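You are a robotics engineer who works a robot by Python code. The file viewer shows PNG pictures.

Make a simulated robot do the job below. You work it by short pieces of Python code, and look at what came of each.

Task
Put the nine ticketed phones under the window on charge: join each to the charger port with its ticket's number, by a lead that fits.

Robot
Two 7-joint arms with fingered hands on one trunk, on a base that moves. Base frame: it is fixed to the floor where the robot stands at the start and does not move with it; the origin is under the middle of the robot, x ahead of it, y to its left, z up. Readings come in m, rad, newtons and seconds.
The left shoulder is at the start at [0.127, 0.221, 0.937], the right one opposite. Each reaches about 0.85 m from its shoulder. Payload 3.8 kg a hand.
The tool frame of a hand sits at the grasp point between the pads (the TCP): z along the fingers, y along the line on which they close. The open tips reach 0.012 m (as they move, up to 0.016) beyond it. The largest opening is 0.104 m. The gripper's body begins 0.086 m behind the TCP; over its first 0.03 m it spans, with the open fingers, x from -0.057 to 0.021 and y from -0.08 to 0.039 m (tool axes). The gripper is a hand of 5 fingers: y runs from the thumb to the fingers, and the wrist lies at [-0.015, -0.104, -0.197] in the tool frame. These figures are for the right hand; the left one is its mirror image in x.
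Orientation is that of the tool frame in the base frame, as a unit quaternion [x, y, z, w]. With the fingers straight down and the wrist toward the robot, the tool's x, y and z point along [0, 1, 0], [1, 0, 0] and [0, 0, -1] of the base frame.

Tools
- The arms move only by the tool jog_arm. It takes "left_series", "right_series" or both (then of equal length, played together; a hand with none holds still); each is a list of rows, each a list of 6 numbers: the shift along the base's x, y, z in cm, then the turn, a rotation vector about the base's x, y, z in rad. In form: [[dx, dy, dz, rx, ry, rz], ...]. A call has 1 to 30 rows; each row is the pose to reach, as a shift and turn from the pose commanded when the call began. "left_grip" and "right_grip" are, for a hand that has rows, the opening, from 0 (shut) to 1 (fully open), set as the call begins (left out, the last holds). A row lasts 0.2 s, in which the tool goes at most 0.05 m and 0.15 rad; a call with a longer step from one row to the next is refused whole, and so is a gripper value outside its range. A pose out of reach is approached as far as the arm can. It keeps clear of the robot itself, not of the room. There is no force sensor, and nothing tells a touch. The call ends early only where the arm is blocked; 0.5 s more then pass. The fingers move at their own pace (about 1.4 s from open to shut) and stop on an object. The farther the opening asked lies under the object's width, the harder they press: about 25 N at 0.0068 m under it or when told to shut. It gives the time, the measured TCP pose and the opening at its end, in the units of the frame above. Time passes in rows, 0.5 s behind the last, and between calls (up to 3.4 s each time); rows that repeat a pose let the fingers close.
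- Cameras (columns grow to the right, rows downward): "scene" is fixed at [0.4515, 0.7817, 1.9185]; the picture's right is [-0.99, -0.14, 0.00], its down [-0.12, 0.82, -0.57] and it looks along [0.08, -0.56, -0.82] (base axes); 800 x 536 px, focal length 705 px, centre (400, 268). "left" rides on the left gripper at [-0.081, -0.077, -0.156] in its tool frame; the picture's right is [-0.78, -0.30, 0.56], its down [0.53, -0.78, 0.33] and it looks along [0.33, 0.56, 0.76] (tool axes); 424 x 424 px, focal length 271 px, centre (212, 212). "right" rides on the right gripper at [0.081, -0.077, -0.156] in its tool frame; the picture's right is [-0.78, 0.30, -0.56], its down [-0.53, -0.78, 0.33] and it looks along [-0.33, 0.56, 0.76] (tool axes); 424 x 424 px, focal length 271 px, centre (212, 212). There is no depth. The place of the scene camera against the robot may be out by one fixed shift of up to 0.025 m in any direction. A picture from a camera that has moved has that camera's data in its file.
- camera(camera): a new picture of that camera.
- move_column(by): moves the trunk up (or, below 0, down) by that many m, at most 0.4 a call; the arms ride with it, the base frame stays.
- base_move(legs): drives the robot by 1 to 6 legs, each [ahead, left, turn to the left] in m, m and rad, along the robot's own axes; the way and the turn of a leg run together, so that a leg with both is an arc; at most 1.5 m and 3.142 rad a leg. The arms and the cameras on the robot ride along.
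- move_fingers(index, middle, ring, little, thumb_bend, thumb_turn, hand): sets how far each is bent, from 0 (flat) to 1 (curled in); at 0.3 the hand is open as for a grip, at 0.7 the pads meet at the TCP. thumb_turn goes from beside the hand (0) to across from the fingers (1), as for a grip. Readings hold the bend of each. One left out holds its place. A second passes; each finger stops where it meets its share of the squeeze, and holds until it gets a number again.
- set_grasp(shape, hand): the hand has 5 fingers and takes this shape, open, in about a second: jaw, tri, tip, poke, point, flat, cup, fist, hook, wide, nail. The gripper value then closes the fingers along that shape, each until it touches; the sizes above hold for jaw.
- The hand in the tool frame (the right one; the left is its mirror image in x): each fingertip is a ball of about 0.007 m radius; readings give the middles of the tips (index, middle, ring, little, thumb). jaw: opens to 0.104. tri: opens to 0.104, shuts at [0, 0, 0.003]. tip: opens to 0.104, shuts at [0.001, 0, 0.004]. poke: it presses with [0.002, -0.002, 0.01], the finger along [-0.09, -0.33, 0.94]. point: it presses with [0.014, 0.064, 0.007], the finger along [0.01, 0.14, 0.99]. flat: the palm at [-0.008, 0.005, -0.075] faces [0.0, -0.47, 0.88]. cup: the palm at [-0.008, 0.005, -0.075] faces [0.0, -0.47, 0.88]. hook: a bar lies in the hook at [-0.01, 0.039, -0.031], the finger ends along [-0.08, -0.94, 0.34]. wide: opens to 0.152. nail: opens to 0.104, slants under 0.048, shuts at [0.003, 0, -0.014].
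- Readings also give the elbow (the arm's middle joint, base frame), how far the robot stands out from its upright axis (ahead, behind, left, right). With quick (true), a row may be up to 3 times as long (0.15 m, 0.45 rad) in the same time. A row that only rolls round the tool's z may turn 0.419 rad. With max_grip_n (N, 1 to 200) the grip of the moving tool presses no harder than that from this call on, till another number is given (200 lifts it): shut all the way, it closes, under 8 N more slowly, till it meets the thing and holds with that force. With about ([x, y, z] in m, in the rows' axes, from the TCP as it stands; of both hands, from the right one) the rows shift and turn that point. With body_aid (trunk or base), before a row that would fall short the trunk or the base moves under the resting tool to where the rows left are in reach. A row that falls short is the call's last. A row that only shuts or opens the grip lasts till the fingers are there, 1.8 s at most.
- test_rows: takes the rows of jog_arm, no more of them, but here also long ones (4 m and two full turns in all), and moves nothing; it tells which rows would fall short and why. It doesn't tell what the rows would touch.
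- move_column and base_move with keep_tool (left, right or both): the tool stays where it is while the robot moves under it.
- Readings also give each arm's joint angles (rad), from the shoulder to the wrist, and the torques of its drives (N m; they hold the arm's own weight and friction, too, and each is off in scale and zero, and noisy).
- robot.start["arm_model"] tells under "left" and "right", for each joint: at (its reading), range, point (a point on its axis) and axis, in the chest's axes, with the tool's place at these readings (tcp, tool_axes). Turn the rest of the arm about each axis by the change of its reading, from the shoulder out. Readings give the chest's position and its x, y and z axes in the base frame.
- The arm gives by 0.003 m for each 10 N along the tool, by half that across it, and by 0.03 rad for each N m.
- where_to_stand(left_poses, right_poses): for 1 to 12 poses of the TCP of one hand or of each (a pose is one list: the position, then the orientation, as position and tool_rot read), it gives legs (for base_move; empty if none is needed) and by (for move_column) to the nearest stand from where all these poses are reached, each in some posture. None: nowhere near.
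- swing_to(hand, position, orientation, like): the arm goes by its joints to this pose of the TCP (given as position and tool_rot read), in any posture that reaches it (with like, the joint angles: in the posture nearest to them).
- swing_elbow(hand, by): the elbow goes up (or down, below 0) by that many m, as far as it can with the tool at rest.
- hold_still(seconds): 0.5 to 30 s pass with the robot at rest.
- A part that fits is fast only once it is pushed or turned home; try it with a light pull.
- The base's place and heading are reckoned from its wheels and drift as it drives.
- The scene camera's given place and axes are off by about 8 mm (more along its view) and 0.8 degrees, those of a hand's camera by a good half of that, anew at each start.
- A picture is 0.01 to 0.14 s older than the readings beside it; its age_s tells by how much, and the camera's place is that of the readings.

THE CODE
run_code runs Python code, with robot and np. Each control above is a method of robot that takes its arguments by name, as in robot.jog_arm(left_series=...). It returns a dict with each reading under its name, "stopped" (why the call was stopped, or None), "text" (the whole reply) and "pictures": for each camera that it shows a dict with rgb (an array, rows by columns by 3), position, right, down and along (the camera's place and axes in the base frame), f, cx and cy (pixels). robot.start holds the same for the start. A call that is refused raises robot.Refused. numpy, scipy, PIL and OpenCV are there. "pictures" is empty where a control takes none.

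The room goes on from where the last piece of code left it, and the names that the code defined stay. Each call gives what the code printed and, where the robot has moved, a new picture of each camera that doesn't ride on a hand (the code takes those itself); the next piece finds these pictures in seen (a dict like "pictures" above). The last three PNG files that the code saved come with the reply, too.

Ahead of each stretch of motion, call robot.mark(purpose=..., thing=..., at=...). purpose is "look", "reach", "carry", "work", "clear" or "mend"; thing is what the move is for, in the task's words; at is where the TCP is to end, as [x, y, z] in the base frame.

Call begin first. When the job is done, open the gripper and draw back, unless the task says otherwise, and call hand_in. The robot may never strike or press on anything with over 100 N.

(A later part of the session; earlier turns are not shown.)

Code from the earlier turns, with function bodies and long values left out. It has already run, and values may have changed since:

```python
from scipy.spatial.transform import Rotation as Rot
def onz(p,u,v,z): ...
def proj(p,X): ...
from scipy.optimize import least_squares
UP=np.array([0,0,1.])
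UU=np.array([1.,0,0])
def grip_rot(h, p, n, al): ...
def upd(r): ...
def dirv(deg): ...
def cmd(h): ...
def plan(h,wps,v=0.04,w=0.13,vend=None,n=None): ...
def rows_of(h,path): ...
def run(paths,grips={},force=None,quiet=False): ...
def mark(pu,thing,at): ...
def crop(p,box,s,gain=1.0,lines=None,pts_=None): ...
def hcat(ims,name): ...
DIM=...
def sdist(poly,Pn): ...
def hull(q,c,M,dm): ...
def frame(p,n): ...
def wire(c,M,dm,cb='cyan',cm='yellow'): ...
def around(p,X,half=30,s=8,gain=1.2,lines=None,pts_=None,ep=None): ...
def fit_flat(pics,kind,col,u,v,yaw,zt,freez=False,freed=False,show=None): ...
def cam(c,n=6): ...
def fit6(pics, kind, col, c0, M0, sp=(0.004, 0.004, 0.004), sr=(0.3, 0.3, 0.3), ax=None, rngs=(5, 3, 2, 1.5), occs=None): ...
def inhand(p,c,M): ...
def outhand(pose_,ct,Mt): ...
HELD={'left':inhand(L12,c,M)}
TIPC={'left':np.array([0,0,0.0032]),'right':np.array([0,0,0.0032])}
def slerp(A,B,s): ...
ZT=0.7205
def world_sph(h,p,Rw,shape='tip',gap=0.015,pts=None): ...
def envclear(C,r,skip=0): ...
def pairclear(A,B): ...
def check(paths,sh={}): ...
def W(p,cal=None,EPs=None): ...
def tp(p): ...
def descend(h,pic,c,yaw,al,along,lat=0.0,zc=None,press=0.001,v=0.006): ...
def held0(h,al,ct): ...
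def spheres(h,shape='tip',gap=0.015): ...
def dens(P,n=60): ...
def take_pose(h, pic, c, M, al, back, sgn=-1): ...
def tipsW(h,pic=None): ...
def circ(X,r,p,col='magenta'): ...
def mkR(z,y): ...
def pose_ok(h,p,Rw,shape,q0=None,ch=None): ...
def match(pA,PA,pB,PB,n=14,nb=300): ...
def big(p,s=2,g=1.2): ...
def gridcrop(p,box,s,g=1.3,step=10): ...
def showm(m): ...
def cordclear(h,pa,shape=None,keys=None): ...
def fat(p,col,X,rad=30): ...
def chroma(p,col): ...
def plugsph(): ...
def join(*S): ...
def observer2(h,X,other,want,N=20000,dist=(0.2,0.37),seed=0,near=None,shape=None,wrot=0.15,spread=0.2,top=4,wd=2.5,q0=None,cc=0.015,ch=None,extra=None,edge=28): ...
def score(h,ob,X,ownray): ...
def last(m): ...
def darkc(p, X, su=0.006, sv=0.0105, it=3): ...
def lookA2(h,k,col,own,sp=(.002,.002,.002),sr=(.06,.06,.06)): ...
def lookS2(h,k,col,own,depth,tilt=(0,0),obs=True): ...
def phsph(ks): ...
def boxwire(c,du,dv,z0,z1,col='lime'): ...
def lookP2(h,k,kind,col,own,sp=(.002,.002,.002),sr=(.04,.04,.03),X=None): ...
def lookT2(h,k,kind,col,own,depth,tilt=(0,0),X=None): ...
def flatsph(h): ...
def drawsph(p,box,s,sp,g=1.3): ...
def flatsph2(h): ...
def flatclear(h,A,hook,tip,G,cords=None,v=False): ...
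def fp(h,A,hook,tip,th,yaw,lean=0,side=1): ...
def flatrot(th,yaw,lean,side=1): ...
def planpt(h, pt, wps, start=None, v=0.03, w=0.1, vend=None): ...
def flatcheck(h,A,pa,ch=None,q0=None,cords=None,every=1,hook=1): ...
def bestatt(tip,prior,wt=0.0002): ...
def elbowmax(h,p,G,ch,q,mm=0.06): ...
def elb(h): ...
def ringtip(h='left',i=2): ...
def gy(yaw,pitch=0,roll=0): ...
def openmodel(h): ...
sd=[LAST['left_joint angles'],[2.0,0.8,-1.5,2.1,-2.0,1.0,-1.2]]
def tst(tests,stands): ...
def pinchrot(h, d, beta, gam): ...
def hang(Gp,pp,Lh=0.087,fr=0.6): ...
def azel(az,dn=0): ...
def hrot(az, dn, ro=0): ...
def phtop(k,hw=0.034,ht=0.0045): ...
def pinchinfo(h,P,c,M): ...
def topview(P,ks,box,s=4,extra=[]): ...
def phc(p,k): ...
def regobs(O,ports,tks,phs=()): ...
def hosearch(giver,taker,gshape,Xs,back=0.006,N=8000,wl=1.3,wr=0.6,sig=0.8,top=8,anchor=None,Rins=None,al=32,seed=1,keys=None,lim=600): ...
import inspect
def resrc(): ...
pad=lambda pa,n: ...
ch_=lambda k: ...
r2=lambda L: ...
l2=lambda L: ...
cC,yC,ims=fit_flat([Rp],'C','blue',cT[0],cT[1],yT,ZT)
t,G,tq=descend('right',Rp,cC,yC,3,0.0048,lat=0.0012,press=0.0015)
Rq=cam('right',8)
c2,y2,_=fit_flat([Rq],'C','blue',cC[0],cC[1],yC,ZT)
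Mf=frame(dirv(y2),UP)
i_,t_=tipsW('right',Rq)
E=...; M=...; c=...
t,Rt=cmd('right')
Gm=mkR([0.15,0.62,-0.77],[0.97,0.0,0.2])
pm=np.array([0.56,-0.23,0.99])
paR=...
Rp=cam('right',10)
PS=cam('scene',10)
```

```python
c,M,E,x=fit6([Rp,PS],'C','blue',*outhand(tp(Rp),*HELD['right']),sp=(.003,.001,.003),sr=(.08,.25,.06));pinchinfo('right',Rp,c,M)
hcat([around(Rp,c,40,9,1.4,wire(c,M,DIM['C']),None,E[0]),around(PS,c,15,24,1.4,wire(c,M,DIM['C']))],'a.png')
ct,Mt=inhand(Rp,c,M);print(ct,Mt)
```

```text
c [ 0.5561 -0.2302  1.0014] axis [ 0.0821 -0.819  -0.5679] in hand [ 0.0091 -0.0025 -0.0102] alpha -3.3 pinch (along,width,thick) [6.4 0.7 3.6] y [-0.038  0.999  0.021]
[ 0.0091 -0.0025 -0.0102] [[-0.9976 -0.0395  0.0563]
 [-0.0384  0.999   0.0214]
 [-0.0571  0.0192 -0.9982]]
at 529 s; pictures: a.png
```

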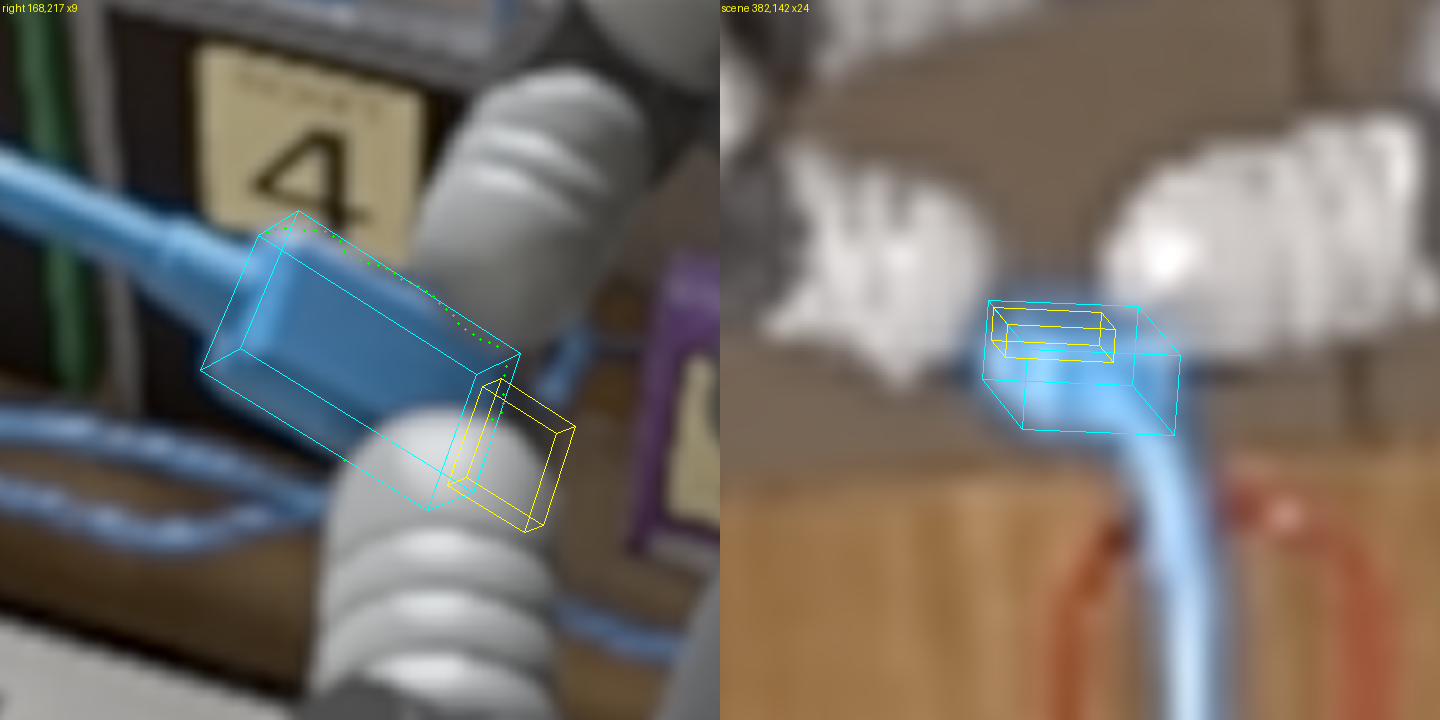

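```python
HELD['right']=(np.array([0.009,-0.002,-0.0103]),held0('right',-3,(0,0,0))[1])
def hangcord(c,M,L=0.02,r=0.028,n=40,tot=0.30):
    p=c-M[:,0]*(L/2+0.01);d=-M[:,0].copy();out=[p.copy()];ds=tot/n
    for i in range(n):
        ax=np.cross(d,-UP);s_=np.linalg.norm(ax);ang=np.arctan2(s_,-d[2])
        if s_>1e-6: d=Rot.from_rotvec(ax/s_*min(ang,ds*2*np.sin(ang/2)/r*0.8)).apply(d)
        p=p+d*ds;out.append(p.copy())
    return np.array(out),np.full(n+1,0.002)
def hos2(giver,taker,Xs,rots,back=0.0065,al=32,top=10,kind='C',sgns=(1,-1),tgap=0.022,gshape=('nail',0.008)):
    pG,RG=cmd(giver);pT,RT=cmd(taker);ct,Mt=HELD[giver];res=[];AT=spheres(taker,'tip',tgap);AG=spheres(giver,*gshape)
    for tag,Rg in rots:
        Mx=Rg.as_matrix()@Mt
        for sg in sgns:
            Rk=grip_rot(taker,Mx[:,0],sg*Mx[:,2],al)
            for X in Xs:
                X=np.array(X);pg=X-Rg.apply(ct);pk=X-back*Mx[:,0]-Rk.apply(TIPC[taker]);b=world_sph(taker,pk,Rk,AT);hc=hangcord(X,Mx,DIM[kind]['L'])
                cc=min(pairclear(world_sph(taker,pk-Rk.apply([0,0,d_]),Rk,AT),(hc[0][2:],hc[1][2:])) for d_ in(0,0.02,0.04))
                if cc<0.006: continue
                qg,eg,mg,sg_=pose_ok(giver,pg,Rg,gshape)
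                if eg>1e-3 or mg<0.15 or qg[5]<0.3: continue
                qk,ek,mk,sk=pose_ok(taker,pk,Rk,('tip',tgap),q0=sd[1])
                if ek>1e-3 or mk<0.15 or qk[5]<0.3: continue
                pc=pairclear((sg_[0][5:],sg_[1][5:]),(sk[0][5:],sk[1][5:]))
                if pc<0.01 or min(envclear(*sg_)[0],envclear(*sk)[0])<0.03: continue
                res.append(((Rg*RG.inv()).magnitude()+0.6*(Rk*RT.inv()).magnitude()+0.6*(Rk*grip_rot(taker,-UP,-UU,32).inv()).magnitude()-8*min(cc,0.02),tag,X,Rg,Rk,sg,cc,pc,qg,qk,Mx))
    res.sort(key=lambda t:t[0])
    for r in res[:top]: print('%.2f'%r[0],r[1],r[2],r[5],'cord %.3f pair %.3f'%(r[6],r[7]),'p',np.round(r[10][:,0],2),'zT',np.round(r[4].apply([0,0,1]),2),'yT',np.round(r[4].apply([0,1,0]),2),np.round(r[8],1),np.round(r[9],1))
    return res
print(np.round(hrot(70,10,0).as_matrix(),2),np.round(hrot(70,10,90).as_matrix(),2),np.round(cmd('right')[1].as_matrix(),2))
rots=[((az,dn,ro),hrot(az,dn,ro)) for az in(30,45,60,75,90) for dn in(-20,0,20,40) for ro in(90,110,130,150)]
res=hos2('right','left',[(0.52,-0.10,1.2)],rots,sgns=(-1,));print(len(res))
```

```text
[[-0.06 -0.94  0.34]
 [-0.16  0.34  0.93]
 [-0.98  0.   -0.17]] [[-0.94  0.06  0.34]
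 [ 0.34  0.16  0.93]
 [-0.    0.98 -0.17]] [[-0.13  0.98  0.15]
 [ 0.78  0.01  0.62]
 [ 0.61  0.2  -0.77]]
2.31 (75, 0, 150) [ 0.52 -0.1   1.2 ] -1 cord 0.014 pair 0.031 p [ 0.47 -0.18 -0.86] zT [ 0.01 -0.91 -0.42] yT [ 0.84 -0.22  0.5 ] [ 1.9  0.7 -0.9  1.8 -2.5  0.5 -1.2] [ 2.2  0.6 -0.9  1.5 -1.3  0.8 -2.4]
2.44 (90, 0, 130) [ 0.52 -0.1   1.2 ] -1 cord 0.015 pair 0.031 p [ 0.76 -0.05 -0.64] zT [ 0.37 -0.87 -0.31] yT [0.64 0.   0.77] [ 1.6  0.3 -0.5  1.6 -1.4  0.5 -2.8] [ 2.2  0.8 -1.1  1.8 -2.   0.4 -1.9]
2.44 (60, 20, 130) [ 0.52 -0.1   1.2 ] -1 cord 0.008 pair 0.031 p [ 0.53 -0.62 -0.59] zT [-0.14 -0.99  0.01] yT [ 0.69 -0.09  0.72] [ 2.3  0.8 -1.2  1.8 -2.3  0.6 -1.6] [ 1.6  0.3 -0.3  1.5 -1.3  0.7 -2.8]
3
at 529 s; pictures: none, as the robot has not moved
```

```python
hc=hangcord(c,M)[0];seg=lambda P_,col='yellow':[(P_[i],P_[i+1],col) for i in range(len(P_)-1)]
print(wire(c,M,DIM['C'])[0])
rots=[((az,dn,ro),hrot(az,dn,ro)) for az in(45,60,75,90,105) for dn in(-15,0,15,30) for ro in(100,115,130,145,160)]
res=hos2('right','left',[(0.54,-0.10,1.2),(0.54,-0.18,1.2)],rots,sgns=(-1,),top=14);print(len(res))
print([np.round(proj(W(Rp),p_)) for p_ in hc[::3]])
```

```text
(array([ 0.5492, -0.2237,  1.0087]), array([ 0.5499, -0.2203,  1.0038]), 'cyan')
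1.83 (105, 0, 160) [ 0.54 -0.1   1.2 ] -1 cord 0.011 pair 0.031 p [ 0.34  0.04 -0.94] zT [ 0.39 -0.8  -0.46] yT [0.91 0.24 0.34] [ 2.   0.5 -0.9  1.3 -0.9  0.6 -2.5] [ 2.3  0.6 -1.   1.6 -2.   1.1 -1.5]
1.83 (105, 0, 160) [ 0.54 -0.18  1.2 ] -1 cord 0.011 pair 0.031 p [ 0.34  0.04 -0.94] zT [ 0.39 -0.8  -0.46] yT [0.91 0.24 0.34] [ 1.9  0.7 -0.8  1.3 -0.7  0.8 -2.6] [ 2.4  0.4 -1.1  1.5 -2.1  1.1 -1.4]
2.00 (90, 0, 160) [ 0.54 -0.18  1.2 ] -1 cord 0.011 pair 0.031 p [ 0.34 -0.05 -0.94] zT [ 0.17 -0.87 -0.46] yT [ 0.94 -0.    0.34] [ 2.1  0.9 -1.   1.6 -1.   0.4 -2.3] [ 2.3  0.4 -1.   1.4 -1.8  0.9 -1.8]
2.05 (105, 0, 145) [ 0.54 -0.1   1.2 ] -1 cord 0.015 pair 0.031 p [ 0.57  0.1  -0.82] zT [ 0.49 -0.77 -0.4 ] yT [0.79 0.21 0.57] [ 1.8  0.3 -0.5  1.3 -1.1  0.7 -2.8] [ 2.3  0.7 -1.1  1.8 -2.2  0.9 -1.5]
2.14 (90, 0, 145) [ 0.54 -0.1   1.2 ] -1 cord 0.015 pair 0.031 p [ 0.57 -0.05 -0.82] zT [ 0.28 -0.87 -0.4 ] yT [ 0.82 -0.    0.57] [ 1.9  0.6 -0.9  1.6 -1.3  0.3 -2.5] [ 2.2  0.7 -1.   1.6 -1.8  0.7 -2. ]
2.14 (90, 0, 145) [ 0.54 -0.18  1.2 ] -1 cord 0.015 pair 0.031 p [ 0.57 -0.05 -0.82] zT [ 0.28 -0.87 -0.4 ] yT [ 0.82 -0.    0.57] [ 1.8  0.7 -0.7  1.6 -1.1  0.5 -2.6] [ 2.3  0.5 -1.1  1.6 -2.   0.7 -1.8]
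2.18 (105, -15, 160) [ 0.54 -0.1   1.2 ] -1 cord 0.018 pair 0.031 p [ 0.28  0.27 -0.92] zT [ 0.35 -0.66 -0.67] yT [0.93 0.16 0.33] [ 1.8  0.5 -0.7  1.5 -0.9  0.4 -2.5] [ 2.5  0.5 -1.1  1.4 -1.9  1.3 -1.8]
2.18 (105, -15, 160) [ 0.54 -0.18  1.2 ] -1 cord 0.018 pair 0.031 p [ 0.28  0.27 -0.92] zT [ 0.35 -0.66 -0.67] yT [0.93 0.16 0.33] [ 1.7  0.6 -0.7  1.5 -0.7  0.6 -2.6] [ 2.5  0.3 -1.1  1.3 -2.   1.2 -1.7]
2.27 (75, 0, 160) [ 0.54 -0.1   1.2 ] -1 cord 0.011 pair 0.031 p [ 0.32 -0.14 -0.94] zT [-0.07 -0.89 -0.46] yT [ 0.91 -0.24  0.34] [ 2.1  0.7 -1.1  1.8 -2.4  0.5 -1. ] [ 2.2  0.5 -0.9  1.3 -1.3  1.  -2.4]
2.27 (75, 0, 160) [ 0.54 -0.18  1.2 ] -1 cord 0.011 pair 0.031 p [ 0.32 -0.14 -0.94] zT [-0.07 -0.89 -0.46] yT [ 0.91 -0.24  0.34] [ 2.2  1.  -1.2  1.8 -2.   0.3 -1.3] [ 2.3  0.4 -0.9  1.2 -1.4  0.9 -2.3]
2.35 (75, 0, 145) [ 0.54 -0.1   1.2 ] -1 cord 0.015 pair 0.031 p [ 0.54 -0.2  -0.82] zT [ 0.04 -0.92 -0.4 ] yT [ 0.79 -0.21  0.57] [ 1.8  0.6 -0.8  1.7 -2.4  0.4 -1.5] [ 2.1  0.6 -0.8  1.4 -1.3  0.8 -2.5]
2.38 (105, -15, 145) [ 0.54 -0.1   1.2 ] -1 cord 0.018 pair 0.031 p [ 0.51  0.3  -0.8 ] zT [ 0.46 -0.64 -0.61] yT [0.83 0.07 0.55] [ 1.6  0.2 -0.4  1.4 -1.1  0.6 -2.8] [ 2.4  0.6 -1.1  1.6 -2.   1.1 -1.9]
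2.38 (105, -15, 145) [ 0.54 -0.18  1.2 ] -1 cord 0.018 pair 0.031 p [ 0.51  0.3  -0.8 ] zT [ 0.46 -0.64 -0.61] yT [0.83 0.07 0.55] [ 1.6  0.3 -0.3  1.4 -1.   0.7 -2.8] [ 2.4  0.4 -1.1  1.5 -2.1  1.1 -1.8]
2.49 (90, -15, 145) [ 0.54 -0.18  1.2 ] -1 cord 0.018 pair 0.031 p [ 0.57  0.16 -0.8 ] zT [ 0.28 -0.74 -0.61] yT [ 0.82 -0.15  0.55] [ 1.5  0.5 -0.5  1.6 -1.2  0.3 -2.6] [ 2.4  0.4 -1.1  1.4 -1.8  0.9 -2.1]
18
[array([182., 240.]), array([150., 237.]), array([132., 249.]), array([127., 265.]), array([128., 280.]), array([131., 294.]), array([134., 307.]), array([138., 318.]), array([141., 329.]), array([145., 338.]), array([148., 346.]), array([150., 353.]), array([153., 360.]), array([155., 366.])]
at 529 s; pictures: none, as the robot has not moved
```

```python
Xh=np.array([0.55,-0.14,1.2]);Rg=hrot(98,0,145);ct,Mt=HELD['right'];Mx=Rg.as_matrix()@Mt;pg=Xh-Rg.apply(ct)
Rk=grip_rot('left',Mx[:,0],-Mx[:,2],32);pk=Xh-0.0065*Mx[:,0]-Rk.apply(TIPC['left']);zk=Rk.apply([0,0,1])
t,Rt=cmd('right');p0,R0=cmd('left')
paR=plan('right',[((0.57,-0.2,1.1),slerp(Rt,Rg,0.5)),(pg,Rg)],v=0.025,vend=0.02)
paL=plan('left',[((0.52,0.07,0.88),slerp(R0,Rk,0.15)),((0.52,0.0,1.12),slerp(R0,Rk,0.7)),(pk-zk*0.065,Rk)],vend=0.02)
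check({'left':paL,'right':paR},{'left':('tip',0.025)});cordclear('left',paL,('tip',0.025));cordclear('left',[(p0,R0)],('tip',0.104))
n=max(len(paL),len(paR));print(robot.test_rows(left_series=rows_of('left',pad(paL,n)+[(pk-zk*0.03,Rk),(pk,Rk)]),right_series=rows_of('right',pad(paR,n+2)))['text'][:200])
print(pairclear(world_sph('left',pk-zk*0.065,Rk,'tip',0.104),hangcord(Xh,Mx)))
```

```text
left n 14 err 0.0000 margin 0.15 |j6| 0.25 body ((0.0657, 8, 'table'), 0) fingers ((0.082, 0, 'charger'), 0) q [ 2.13  0.61 -0.76  1.7  -2.06  0.99 -1.85]
right n 14 err 0.0000 margin 0.20 |j6| 0.62 body ((0.1532, 7, 'sill'), 1) fingers ((0.1499, 2, 'sill'), 0) q [ 1.74  0.43 -0.51  1.38 -1.13  0.69 -2.75]
between (0.0611, 13)
cords left (0.0457, 0, 7, [0.603, 0.099, 0.775])
cords left (0.0246, 0, 1, [0.642, 0.105, 0.806])
every row is in reach
left fingertips at the last pose, as now bent (base frame): [[0.573, 0.007, 1.225], [0.537, 0.031, 1.216], [0.535, 0.046, 1.206], [0.533, 0.057, 1.201], [0.539, -0.005, 1.201]]
r
0.0443
at 532 s; pictures: scene
```

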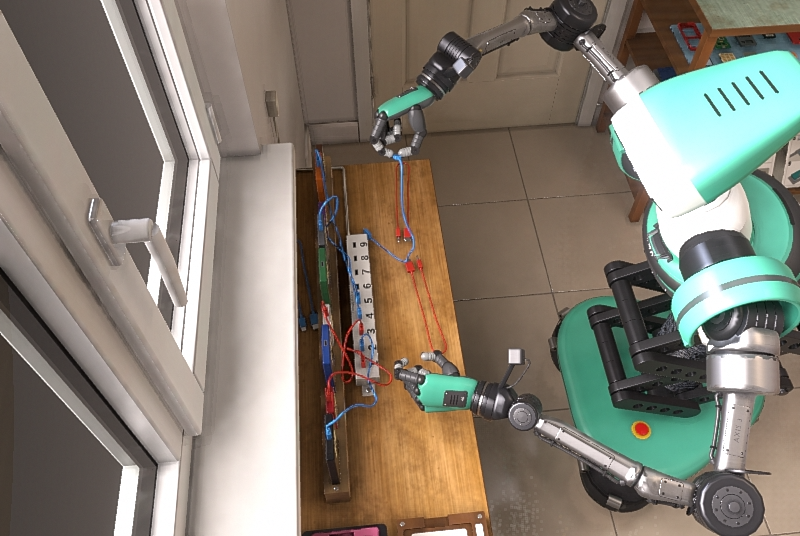

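```python
mark('carry','phone plug of the lead for phone 6, up to the left hand',pg)
upd(robot.set_grasp(shape='tip',hand='left'))
paR=plan('right',[((0.57,-0.2,1.1),slerp(Rt,Rg,0.5)),(pg,Rg)],v=0.02,vend=0.02)
run({'left':paL,'right':paR},{'left':0.24})
PL=cam('left',10);PR=cam('right',10);PS=cam('scene',10)
hcat([big(PL,2,1.4),big(PR,2,1.4)],'a.png')
```

```text
left at [ 0.518  -0.0844  1.2328] off mm [-1.2 -0.7  0.4] mrad [0. 4. 1.] gap 0.0245 idx [0.0001 0.0186 0.004 ] thb [ 0.     -0.0213  0.0032] q [ 2.09  0.56 -0.69  1.69 -2.1   1.04 -1.88] tq [13.78 -0.21  7.03 -0.87 -0.68 -1.11  0.01]
right at [ 0.5568 -0.1286  1.1935] off mm [ 1.5  0.3 -0.3] mrad [-4. -2. -3.] gap 0.006 idx [ 0.0029  0.0088 -0.0129] thb [ 0.0034 -0.0131 -0.0155] q [ 1.9   0.59 -0.81  1.36 -0.73  0.55 -2.95] tq [15.54 -0.48  6.81  3.41  0.54 -0.67  0.  ]
at 537 s; pictures: scene, a.png
```

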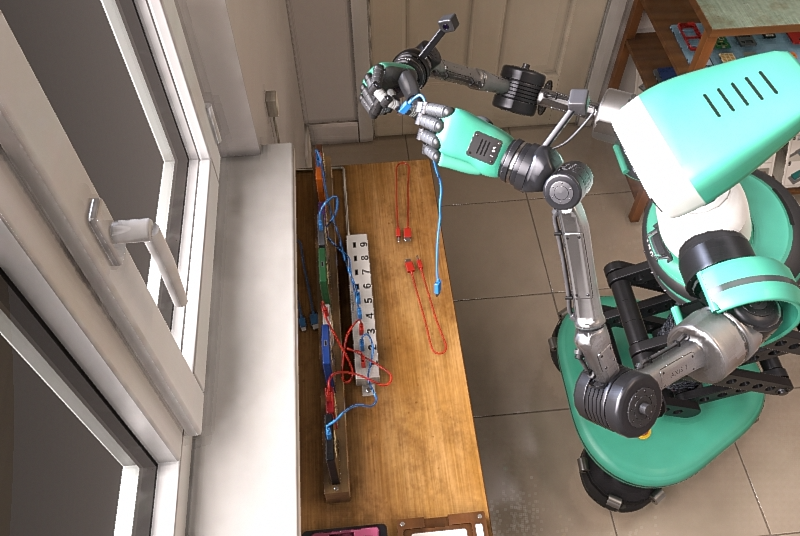

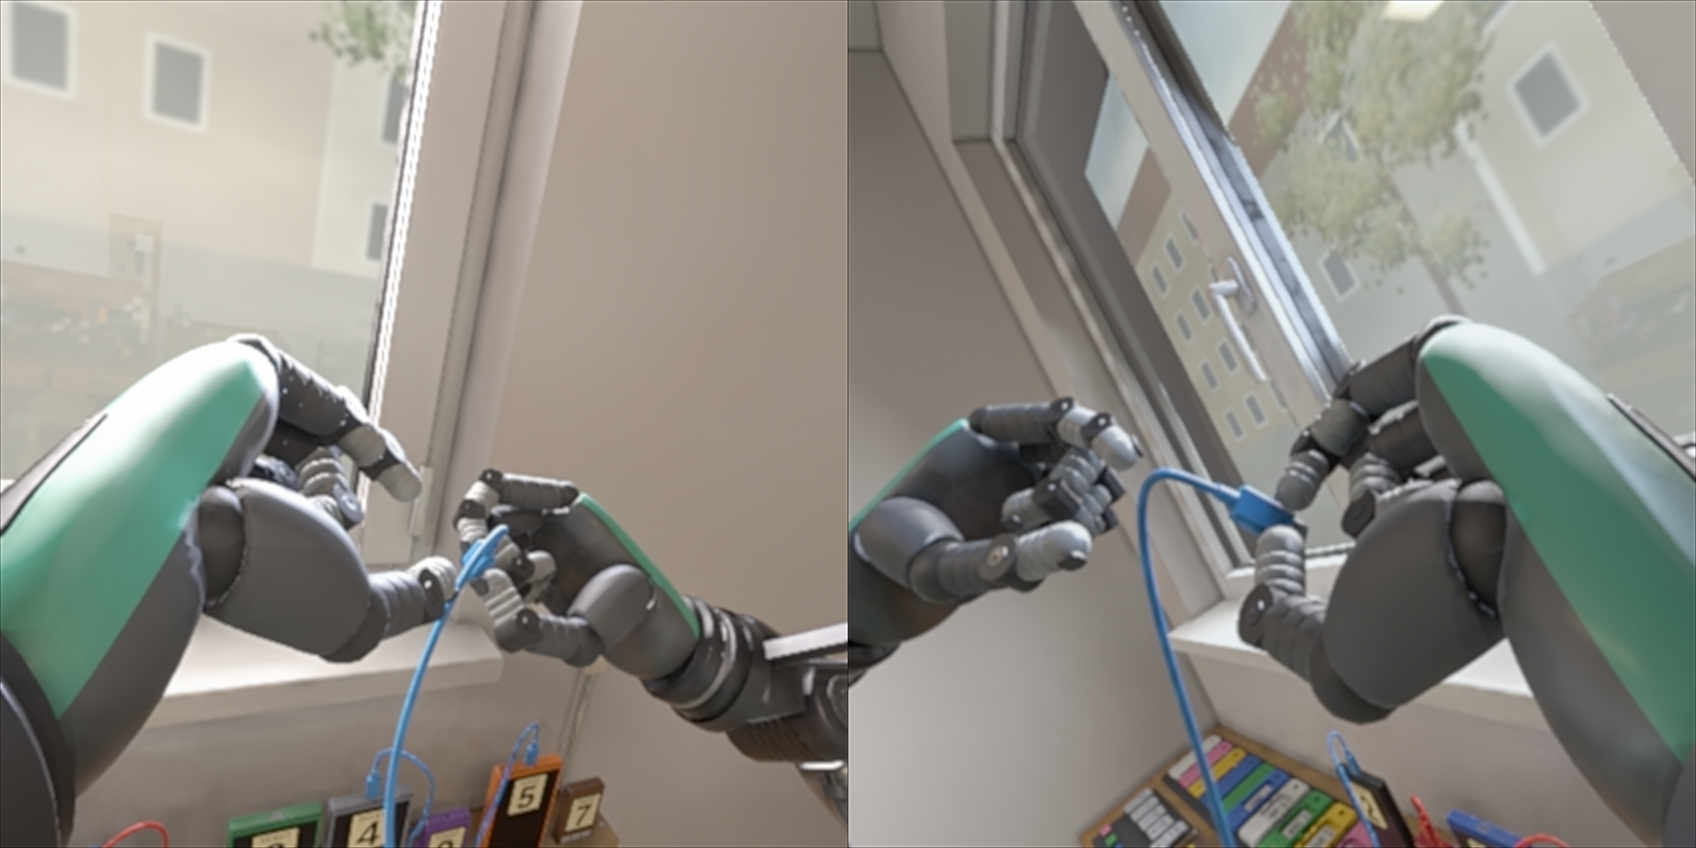

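```python
PL=cam('left',10);PR=cam('right',10);PS=cam('scene',10)
c,M,E,x=fit6([PR,PL,PS],'C','blue',*outhand(tp(PR),*HELD['right']),sp=(.003,.002,.003),sr=(.1,.2,.1));pinchinfo('right',PR,c,M);print(M[:,2])
hc=hangcord(c,M)[0][:14]
hcat([around(PR,c,60,5,1.4,wire(c,M,DIM['C'])+seg(hc),None,E[0]),around(PL,c,50,6,1.4,wire(c,M,DIM['C'])+seg(hc),None,E[1]),around(PS,c,30,10,1.4,wire(c,M,DIM['C'])+seg(hc))],'a.png')
```

```text
c [ 0.5507 -0.134   1.1985] axis [ 0.5788 -0.1681 -0.7979] in hand [ 0.009  -0.0024 -0.0056] alpha -14.0 pinch (along,width,thick) [ 7.8 -2.1  6.6] y [-0.009  0.935  0.353]
[ 0.2819 -0.8769  0.3893]
at 541 s; pictures: a.png
```

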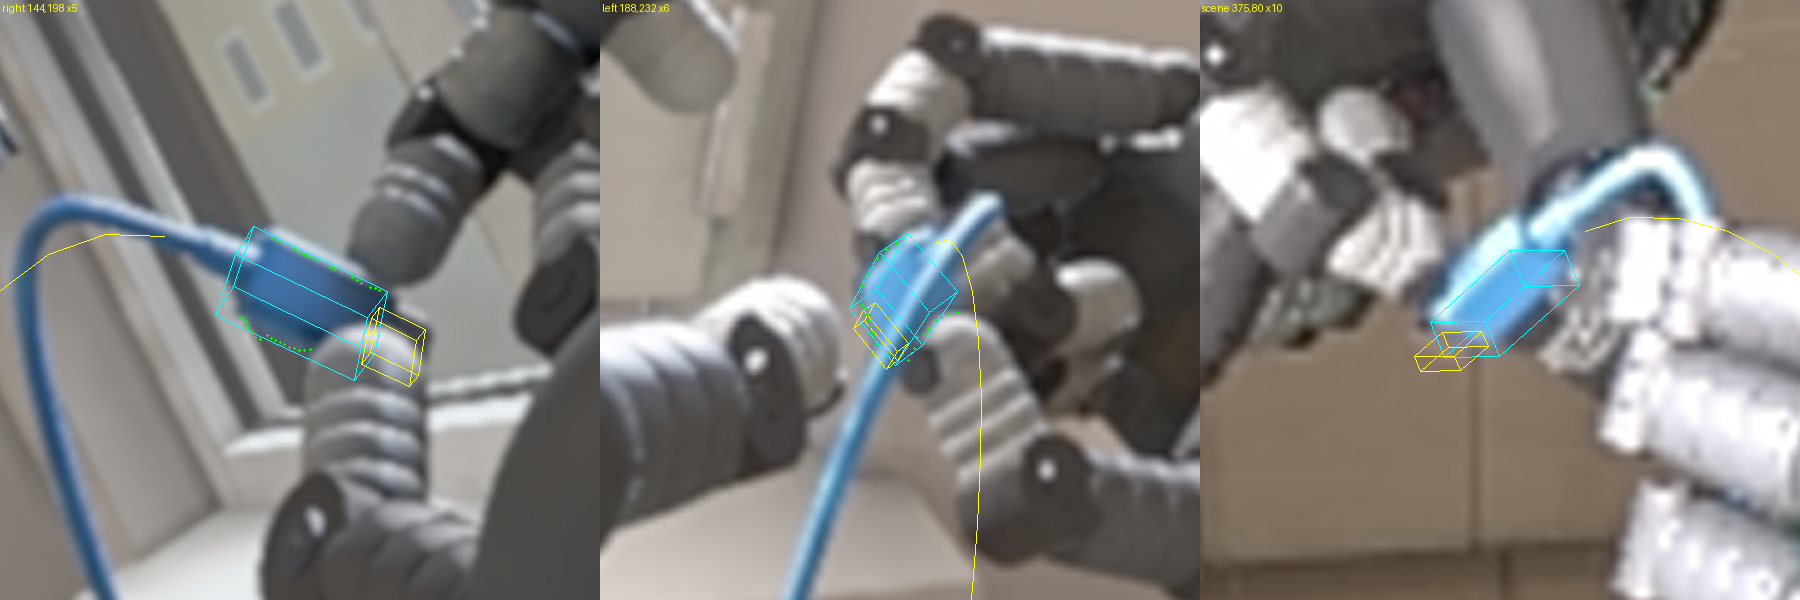

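```python
c,M,E,x=fit6([PR],'C','blue',*outhand(tp(PR),*HELD['right']),sp=(.002,.001,.0015),sr=(.06,.15,.06));pinchinfo('right',PR,c,M);print(M[:,2])
CR=r2([(1232,495),(1200,482),(1165,472),(1148,487),(1144,530),(1152,590),(1175,680),(1200,760),(1225,840)])
CL=l2([(503,529),(495,535),(480,555),(460,590),(437,630),(415,690),(398,750),(390,800),(392,845)])
mm=match(PR,CR,PL,CL,n=12);showm(mm)
print([np.round(proj(W(p_),c),1) for p_ in(PL,PS)])
hcat([around(PR,c,30,10,1.4,wire(c,M,DIM['C']),None,E[0]),around(PL,c,25,12,1.4,wire(c,M,DIM['C'])),around(PS,c,20,15,1.4,wire(c,M,DIM['C']))],'a.png')
```

```text
c [ 0.5508 -0.1357  1.1965] axis [ 0.6109 -0.0618 -0.7893] in hand [ 0.0075 -0.0036 -0.0073] alpha -8.2 pinch (along,width,thick) [5.3 1.2 6.3] y [0.034 0.999 0.014]
[ 0.0646 -0.9897  0.1276]
[([0.546, -0.134, 1.209], 23, np.float64(-0.3))]
[([0.538, -0.132, 1.218], 11, np.float64(-0.0))]
[([0.528, -0.127, 1.225], 7, np.float64(-0.1))]
[([0.523, -0.117, 1.215], 38, np.float64(-0.0))]
[([0.519, -0.109, 1.202], 72, np.float64(-0.0))]
[([0.517, -0.102, 1.188], 107, np.float64(-0.2))]
[([0.515, -0.098, 1.174], 140, np.float64(-0.3))]
[([0.513, -0.095, 1.16], 173, np.float64(-0.0))]
[([0.512, -0.093, 1.146], 204, np.float64(-0.2))]
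[([0.51, -0.091, 1.131], 234, np.float64(-0.1))]
[([0.508, -0.091, 1.118], 262, np.float64(-0.1))]
[([0.505, -0.093, 1.106], 287, np.float64(-0.2))]
[array([238.9, 283.3]), array([404.7, 110.1])]
at 541 s; pictures: a.png
```

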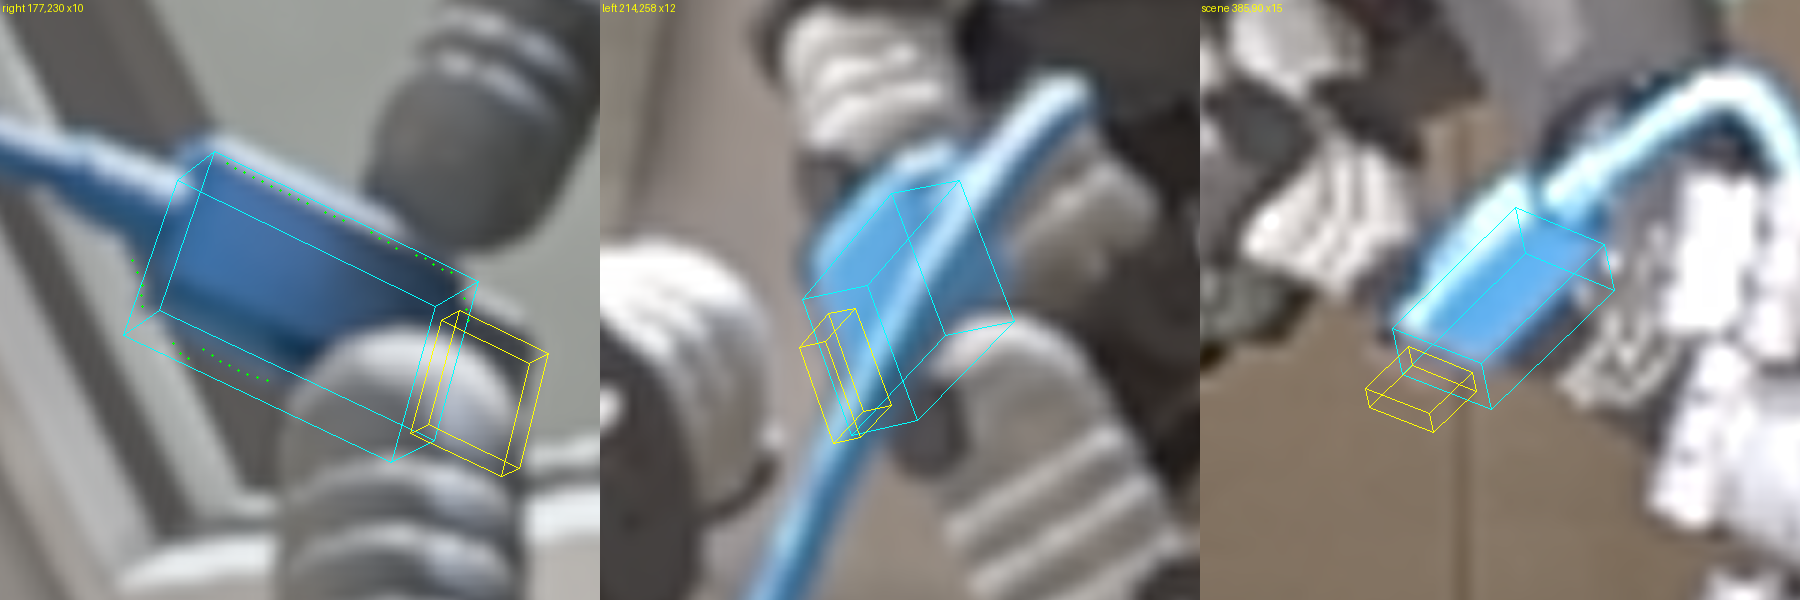

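```python
c0,M0=outhand(tp(PR),*HELD['right'])
il,tl=tipsW('left',PL);ir,tr=tipsW('right',PR)
cs=circ(il,.007,PR)+circ(tl,.007,PR)+circ(ir,.007,PR)+circ(tr,.007,PR)
hcat([crop(PR,(95,200,245,300),6,1.4,wire(c0,M0,DIM['C'])+cs),crop(PL,(180,220,280,320),6,1.4,wire(c0,M0,DIM['C'])+circ(ir,.007,PL)+circ(tr,.007,PL)+circ(il,.007,PL)+circ(tl,.007,PL))],'a.png')
print(c0,M0[:,0],M0[:,2])
```

```text
[ 0.5517 -0.1386  1.1987] [ 0.5767  0.0237 -0.8166] [ 0.106  -0.9933  0.046 ]
at 541 s; pictures: a.png
```

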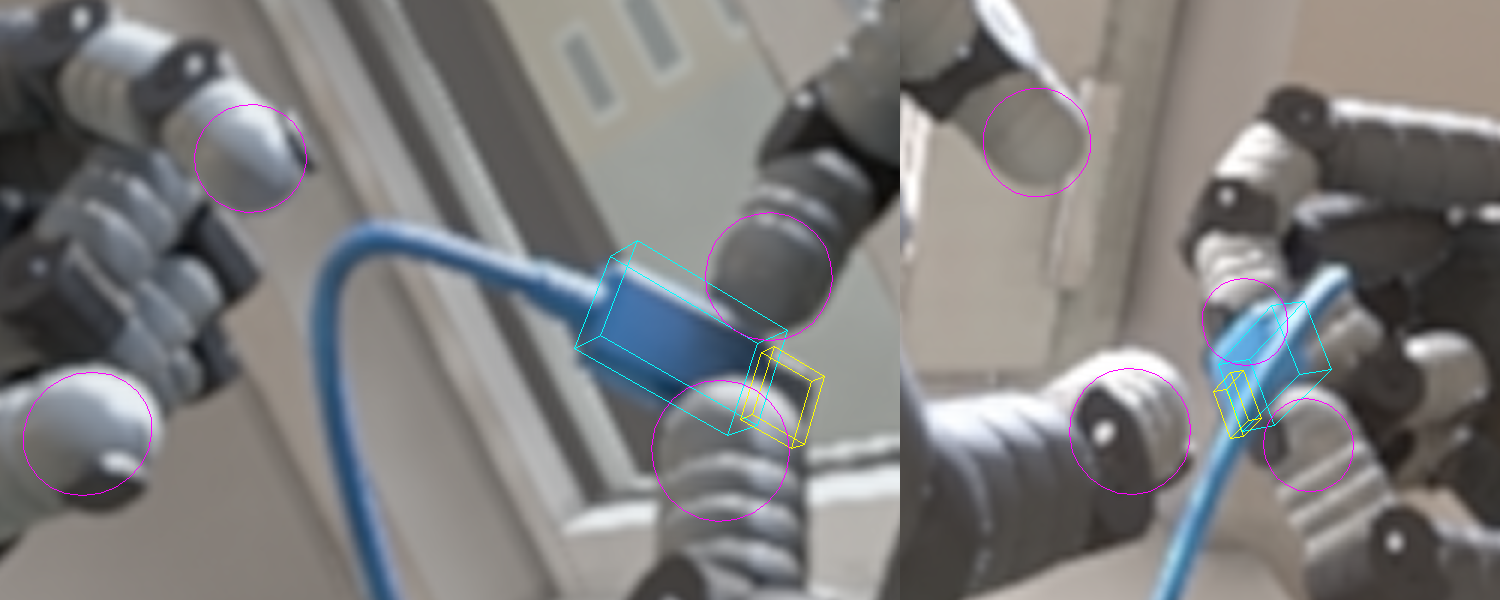

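```python
hcat([gridcrop(PR,(175,230,235,280),12,step=5) if 'step' in inspect.signature(gridcrop).parameters else gridcrop(PR,(175,230,235,280),12),gridcrop(PL,(220,255,265,305),12),gridcrop(PS,(392,92,422,122),20)],'a.png')
```

```text
at 541 s; pictures: a.png
```

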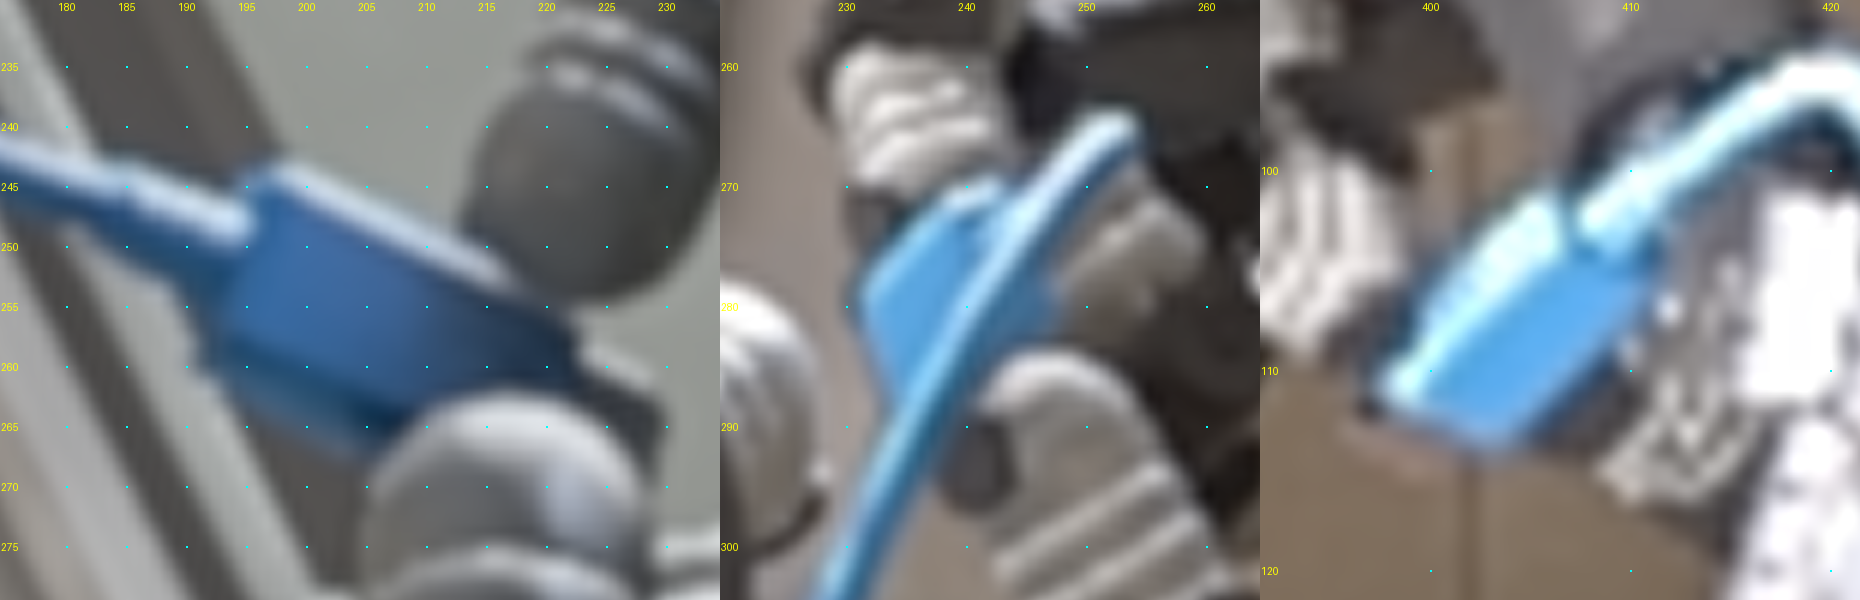

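```python
def fitpts(pics,pts,kind,c0,M0,sp=(.003,.003,.003),sr=(.2,.2,.2),shift=None):
    # outline points by hand; shift: sd (px) of a free image shift per picture
    dm=DIM[kind];qs=[W(p) for p in pics];shift=shift or [0.01]*len(pics);n=len(pics)
    un=lambda x:(c0+M0@x[:3],M0@Rot.from_rotvec(x[3:6]).as_matrix())
    def f(x):
        c,M=un(x);r=[]
        for i,(q,e) in enumerate(zip(qs,pts)):
            po,rr=hull(q,c,M,dm);r.append((sdist(po,np.array(e,float)-x[6+2*i:8+2*i])-rr)/0.5);r.append(x[6+2*i:8+2*i]/shift[i])
        return np.concatenate(r+[x[:3]/np.array(sp),x[3:6]/np.array(sr)])
    s=least_squares(lambda y:f(y-1),np.ones(6+2*n),x_scale=[.001]*3+[.03]*3+[1]*(2*n),diff_step=2e-5);x=s.x-1;c,M=un(x);print('rms %.2f'%np.sqrt(np.mean(s.fun**2)),'shifts',np.round(x[6:],1));return c,M,x[6:].reshape(-1,2)
eR=[(197,242.9),(201,244.2),(206,246.6),(211,249),(216,251.5),(222.3,256.5),(222.5,260),(194,245),(190,256),(190.8,260),(194,262.8),(198,265),(203,267.5)]
eL=[(231,278.5),(233.5,274.5),(236.5,271.2),(240,269.5),(247.5,278.5),(247,281.5),(244.5,283),(231.3,283),(233,287.5)]
eS=[(397.5,110.5),(399,106.5),(402,103.2),(405,101),(411,104.5),(409.5,108.5),(406.5,111.5),(403.5,113.8),(400,112.8)]
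c,M,sh_=fitpts([PR,PL,PS],[eR,eL,eS],'C',c0,M0,shift=[0.01,2.0,1.5]);pinchinfo('right',PR,c,M);print(M[:,2])
def shp_(p,s): q=dict(p);q['cx']=p['cx']+s[0];q['cy']=p['cy']+s[1];return q
hcat([around(PR,c,30,10,1.4,wire(c,M,DIM['C'])),around(shp_(PL,sh_[1]),c,25,12,1.4,wire(c,M,DIM['C'])),around(shp_(PS,sh_[2]),c,20,15,1.4,wire(c,M,DIM['C']))],'a.png')
```

```text
rms 0.64 shifts [-0.   0.  -1.9 -2.2 -0.6 -1.2]
c [ 0.5506 -0.137   1.1982] axis [ 0.5802 -0.0086 -0.8144] in hand [ 0.0091 -0.003  -0.0085] alpha -4.9 pinch (along,width,thick) [6.4 0.7 5.2] y [0.    1.    0.029]
[ 0.1105 -0.9899  0.0892]
at 541 s; pictures: a.png
```

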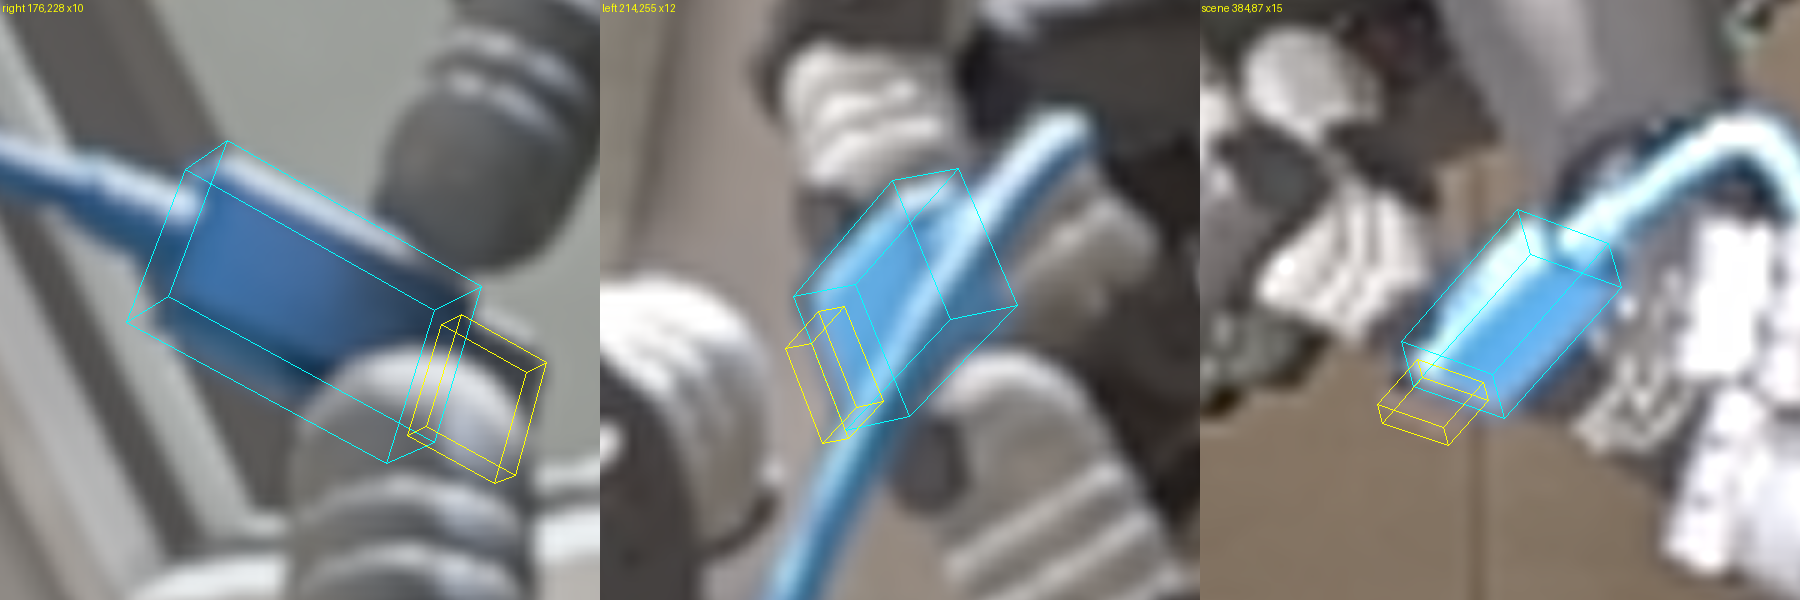

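```python
q_=W(PL);D_=(c-q_['position'])@q_['along'];cL=c+(q_['right']*sh_[1][0]+q_['down']*sh_[1][1])*D_/271;print(cL-c)
cordT=dens(np.array([r[0][0] for r in mm])+(cL-c)*0.5,60);cT_=(cordT,np.full(len(cordT),0.0018))
pk,Rk=take_pose('left',PL,cL,M,32,0.006,sgn=-1);p0,R0=cmd('left');print(pk,p0,np.degrees((Rk*R0.inv()).magnitude()))
paL=plan('left',[(pk+np.array([-0.004,0.047,0.012]),Rk),(pk+np.array([0.004,0.031,0.002]),Rk),(pk+np.array([0.002,0.012,0.0005]),Rk)],v=0.011,vend=0.008)
for p_,R_ in paL+[(pk,Rk)]:
    C_,r_=world_sph('left',p_,R_,'tip',0.0245);d=np.linalg.norm(C_[:,None]-cordT[None],axis=2)-r_[:,None]-0.0018;a,b=np.unravel_index(d.argmin(),d.shape)
    print(np.round(p_,3),'thumb',np.round(C_[4],3),'tip clear %.4f'%d[4].min(),'min %.4f'%d.min(),a,np.round(C_[a],3),r_[a],np.round(cordT[b],3))
check({'left':paL+[(pk,Rk)]})
```

```text
[0.0012 0.0018 0.0017]
[ 0.5478 -0.131   1.2055] [ 0.5192 -0.0838  1.2324] 2.652851474629764
[ 0.524 -0.084  1.23 ] thumb [ 0.492 -0.068  1.223] tip clear 0.0415 min 0.0177 3 [ 0.509 -0.089  1.218] 0.0075 [ 0.521 -0.11   1.206]
[ 0.533 -0.084  1.225] thumb [ 0.501 -0.068  1.218] tip clear 0.0349 min 0.0128 3 [ 0.518 -0.089  1.213] 0.0075 [ 0.52  -0.109  1.203]
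[ 0.541 -0.084  1.22 ] thumb [ 0.51  -0.068  1.212] tip clear 0.0294 min 0.0112 3 [ 0.527 -0.089  1.208] 0.0075 [ 0.519 -0.106  1.199]
[ 0.548 -0.087  1.213] thumb [ 0.516 -0.071  1.206] tip clear 0.0229 min 0.0103 3 [ 0.533 -0.092  1.201] 0.0075 [ 0.519 -0.105  1.197]
[ 0.551 -0.095  1.209] thumb [ 0.52  -0.08   1.201] tip clear 0.0135 min 0.0090 3 [ 0.537 -0.1    1.197] 0.0075 [ 0.519 -0.105  1.197]
[ 0.552 -0.105  1.207] thumb [ 0.521 -0.089  1.199] tip clear 0.0039 min 0.0039 4 [ 0.521 -0.089  1.199] 0.0095 [ 0.519 -0.104  1.194]
[ 0.551 -0.115  1.206] thumb [ 0.52  -0.099  1.199] tip clear -0.0054 min -0.0054 4 [ 0.52  -0.099  1.199] 0.0095 [ 0.519 -0.105  1.197]
[ 0.55  -0.119  1.206] thumb [ 0.519 -0.103  1.198] tip clear -0.0089 min -0.0089 4 [ 0.519 -0.103  1.198] 0.0095 [ 0.519 -0.105  1.197]
[ 0.548 -0.131  1.205] thumb [ 0.517 -0.115  1.198] tip clear -0.0021 min -0.0021 4 [ 0.517 -0.115  1.198] 0.0095 [ 0.52  -0.107  1.201]
left n 9 err 0.0000 margin 0.65 |j6| 0.85 body ((0.2254, 7, 'wall'), 5) fingers ((0.2236, 1, 'wall'), 5) q [ 2.12  0.54 -0.9   1.65 -2.22  0.85 -1.71]
between (0.0016, 8)
at 541 s; pictures: none, as the robot has not moved
```

```python
mark('reach','phone plug of the lead for phone 6',pk)
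run({'left':paL})
PL=cam('left',10);PR=cam('right',10);PS=cam('scene',10)
il,tl=tipsW('left',PL)
hcat([crop(PR,(135,200,245,310),6,1.4,wire(c,M,DIM['C'])+circ(il,.007,PR)+circ(tl,.007,PR)),crop(PL,(165,205,275,315),6,1.4,wire(cL,M,DIM['C'])),around(PS,c,33,10,1.3)],'a.png')
```

```text
left at [ 0.5494 -0.1196  1.2067] off mm [-0.4 -0.6  0.7] mrad [ 3. -1. -2.] gap 0.0244 idx [0.0001 0.0186 0.004 ] thb [ 0.     -0.0213  0.0032] q [ 2.02  0.49 -0.74  1.66 -2.24  0.92 -1.81] tq [15.    0.11  7.16 -0.37 -0.71 -1.05 -0.03]
at 543 s; pictures: scene, a.png
```

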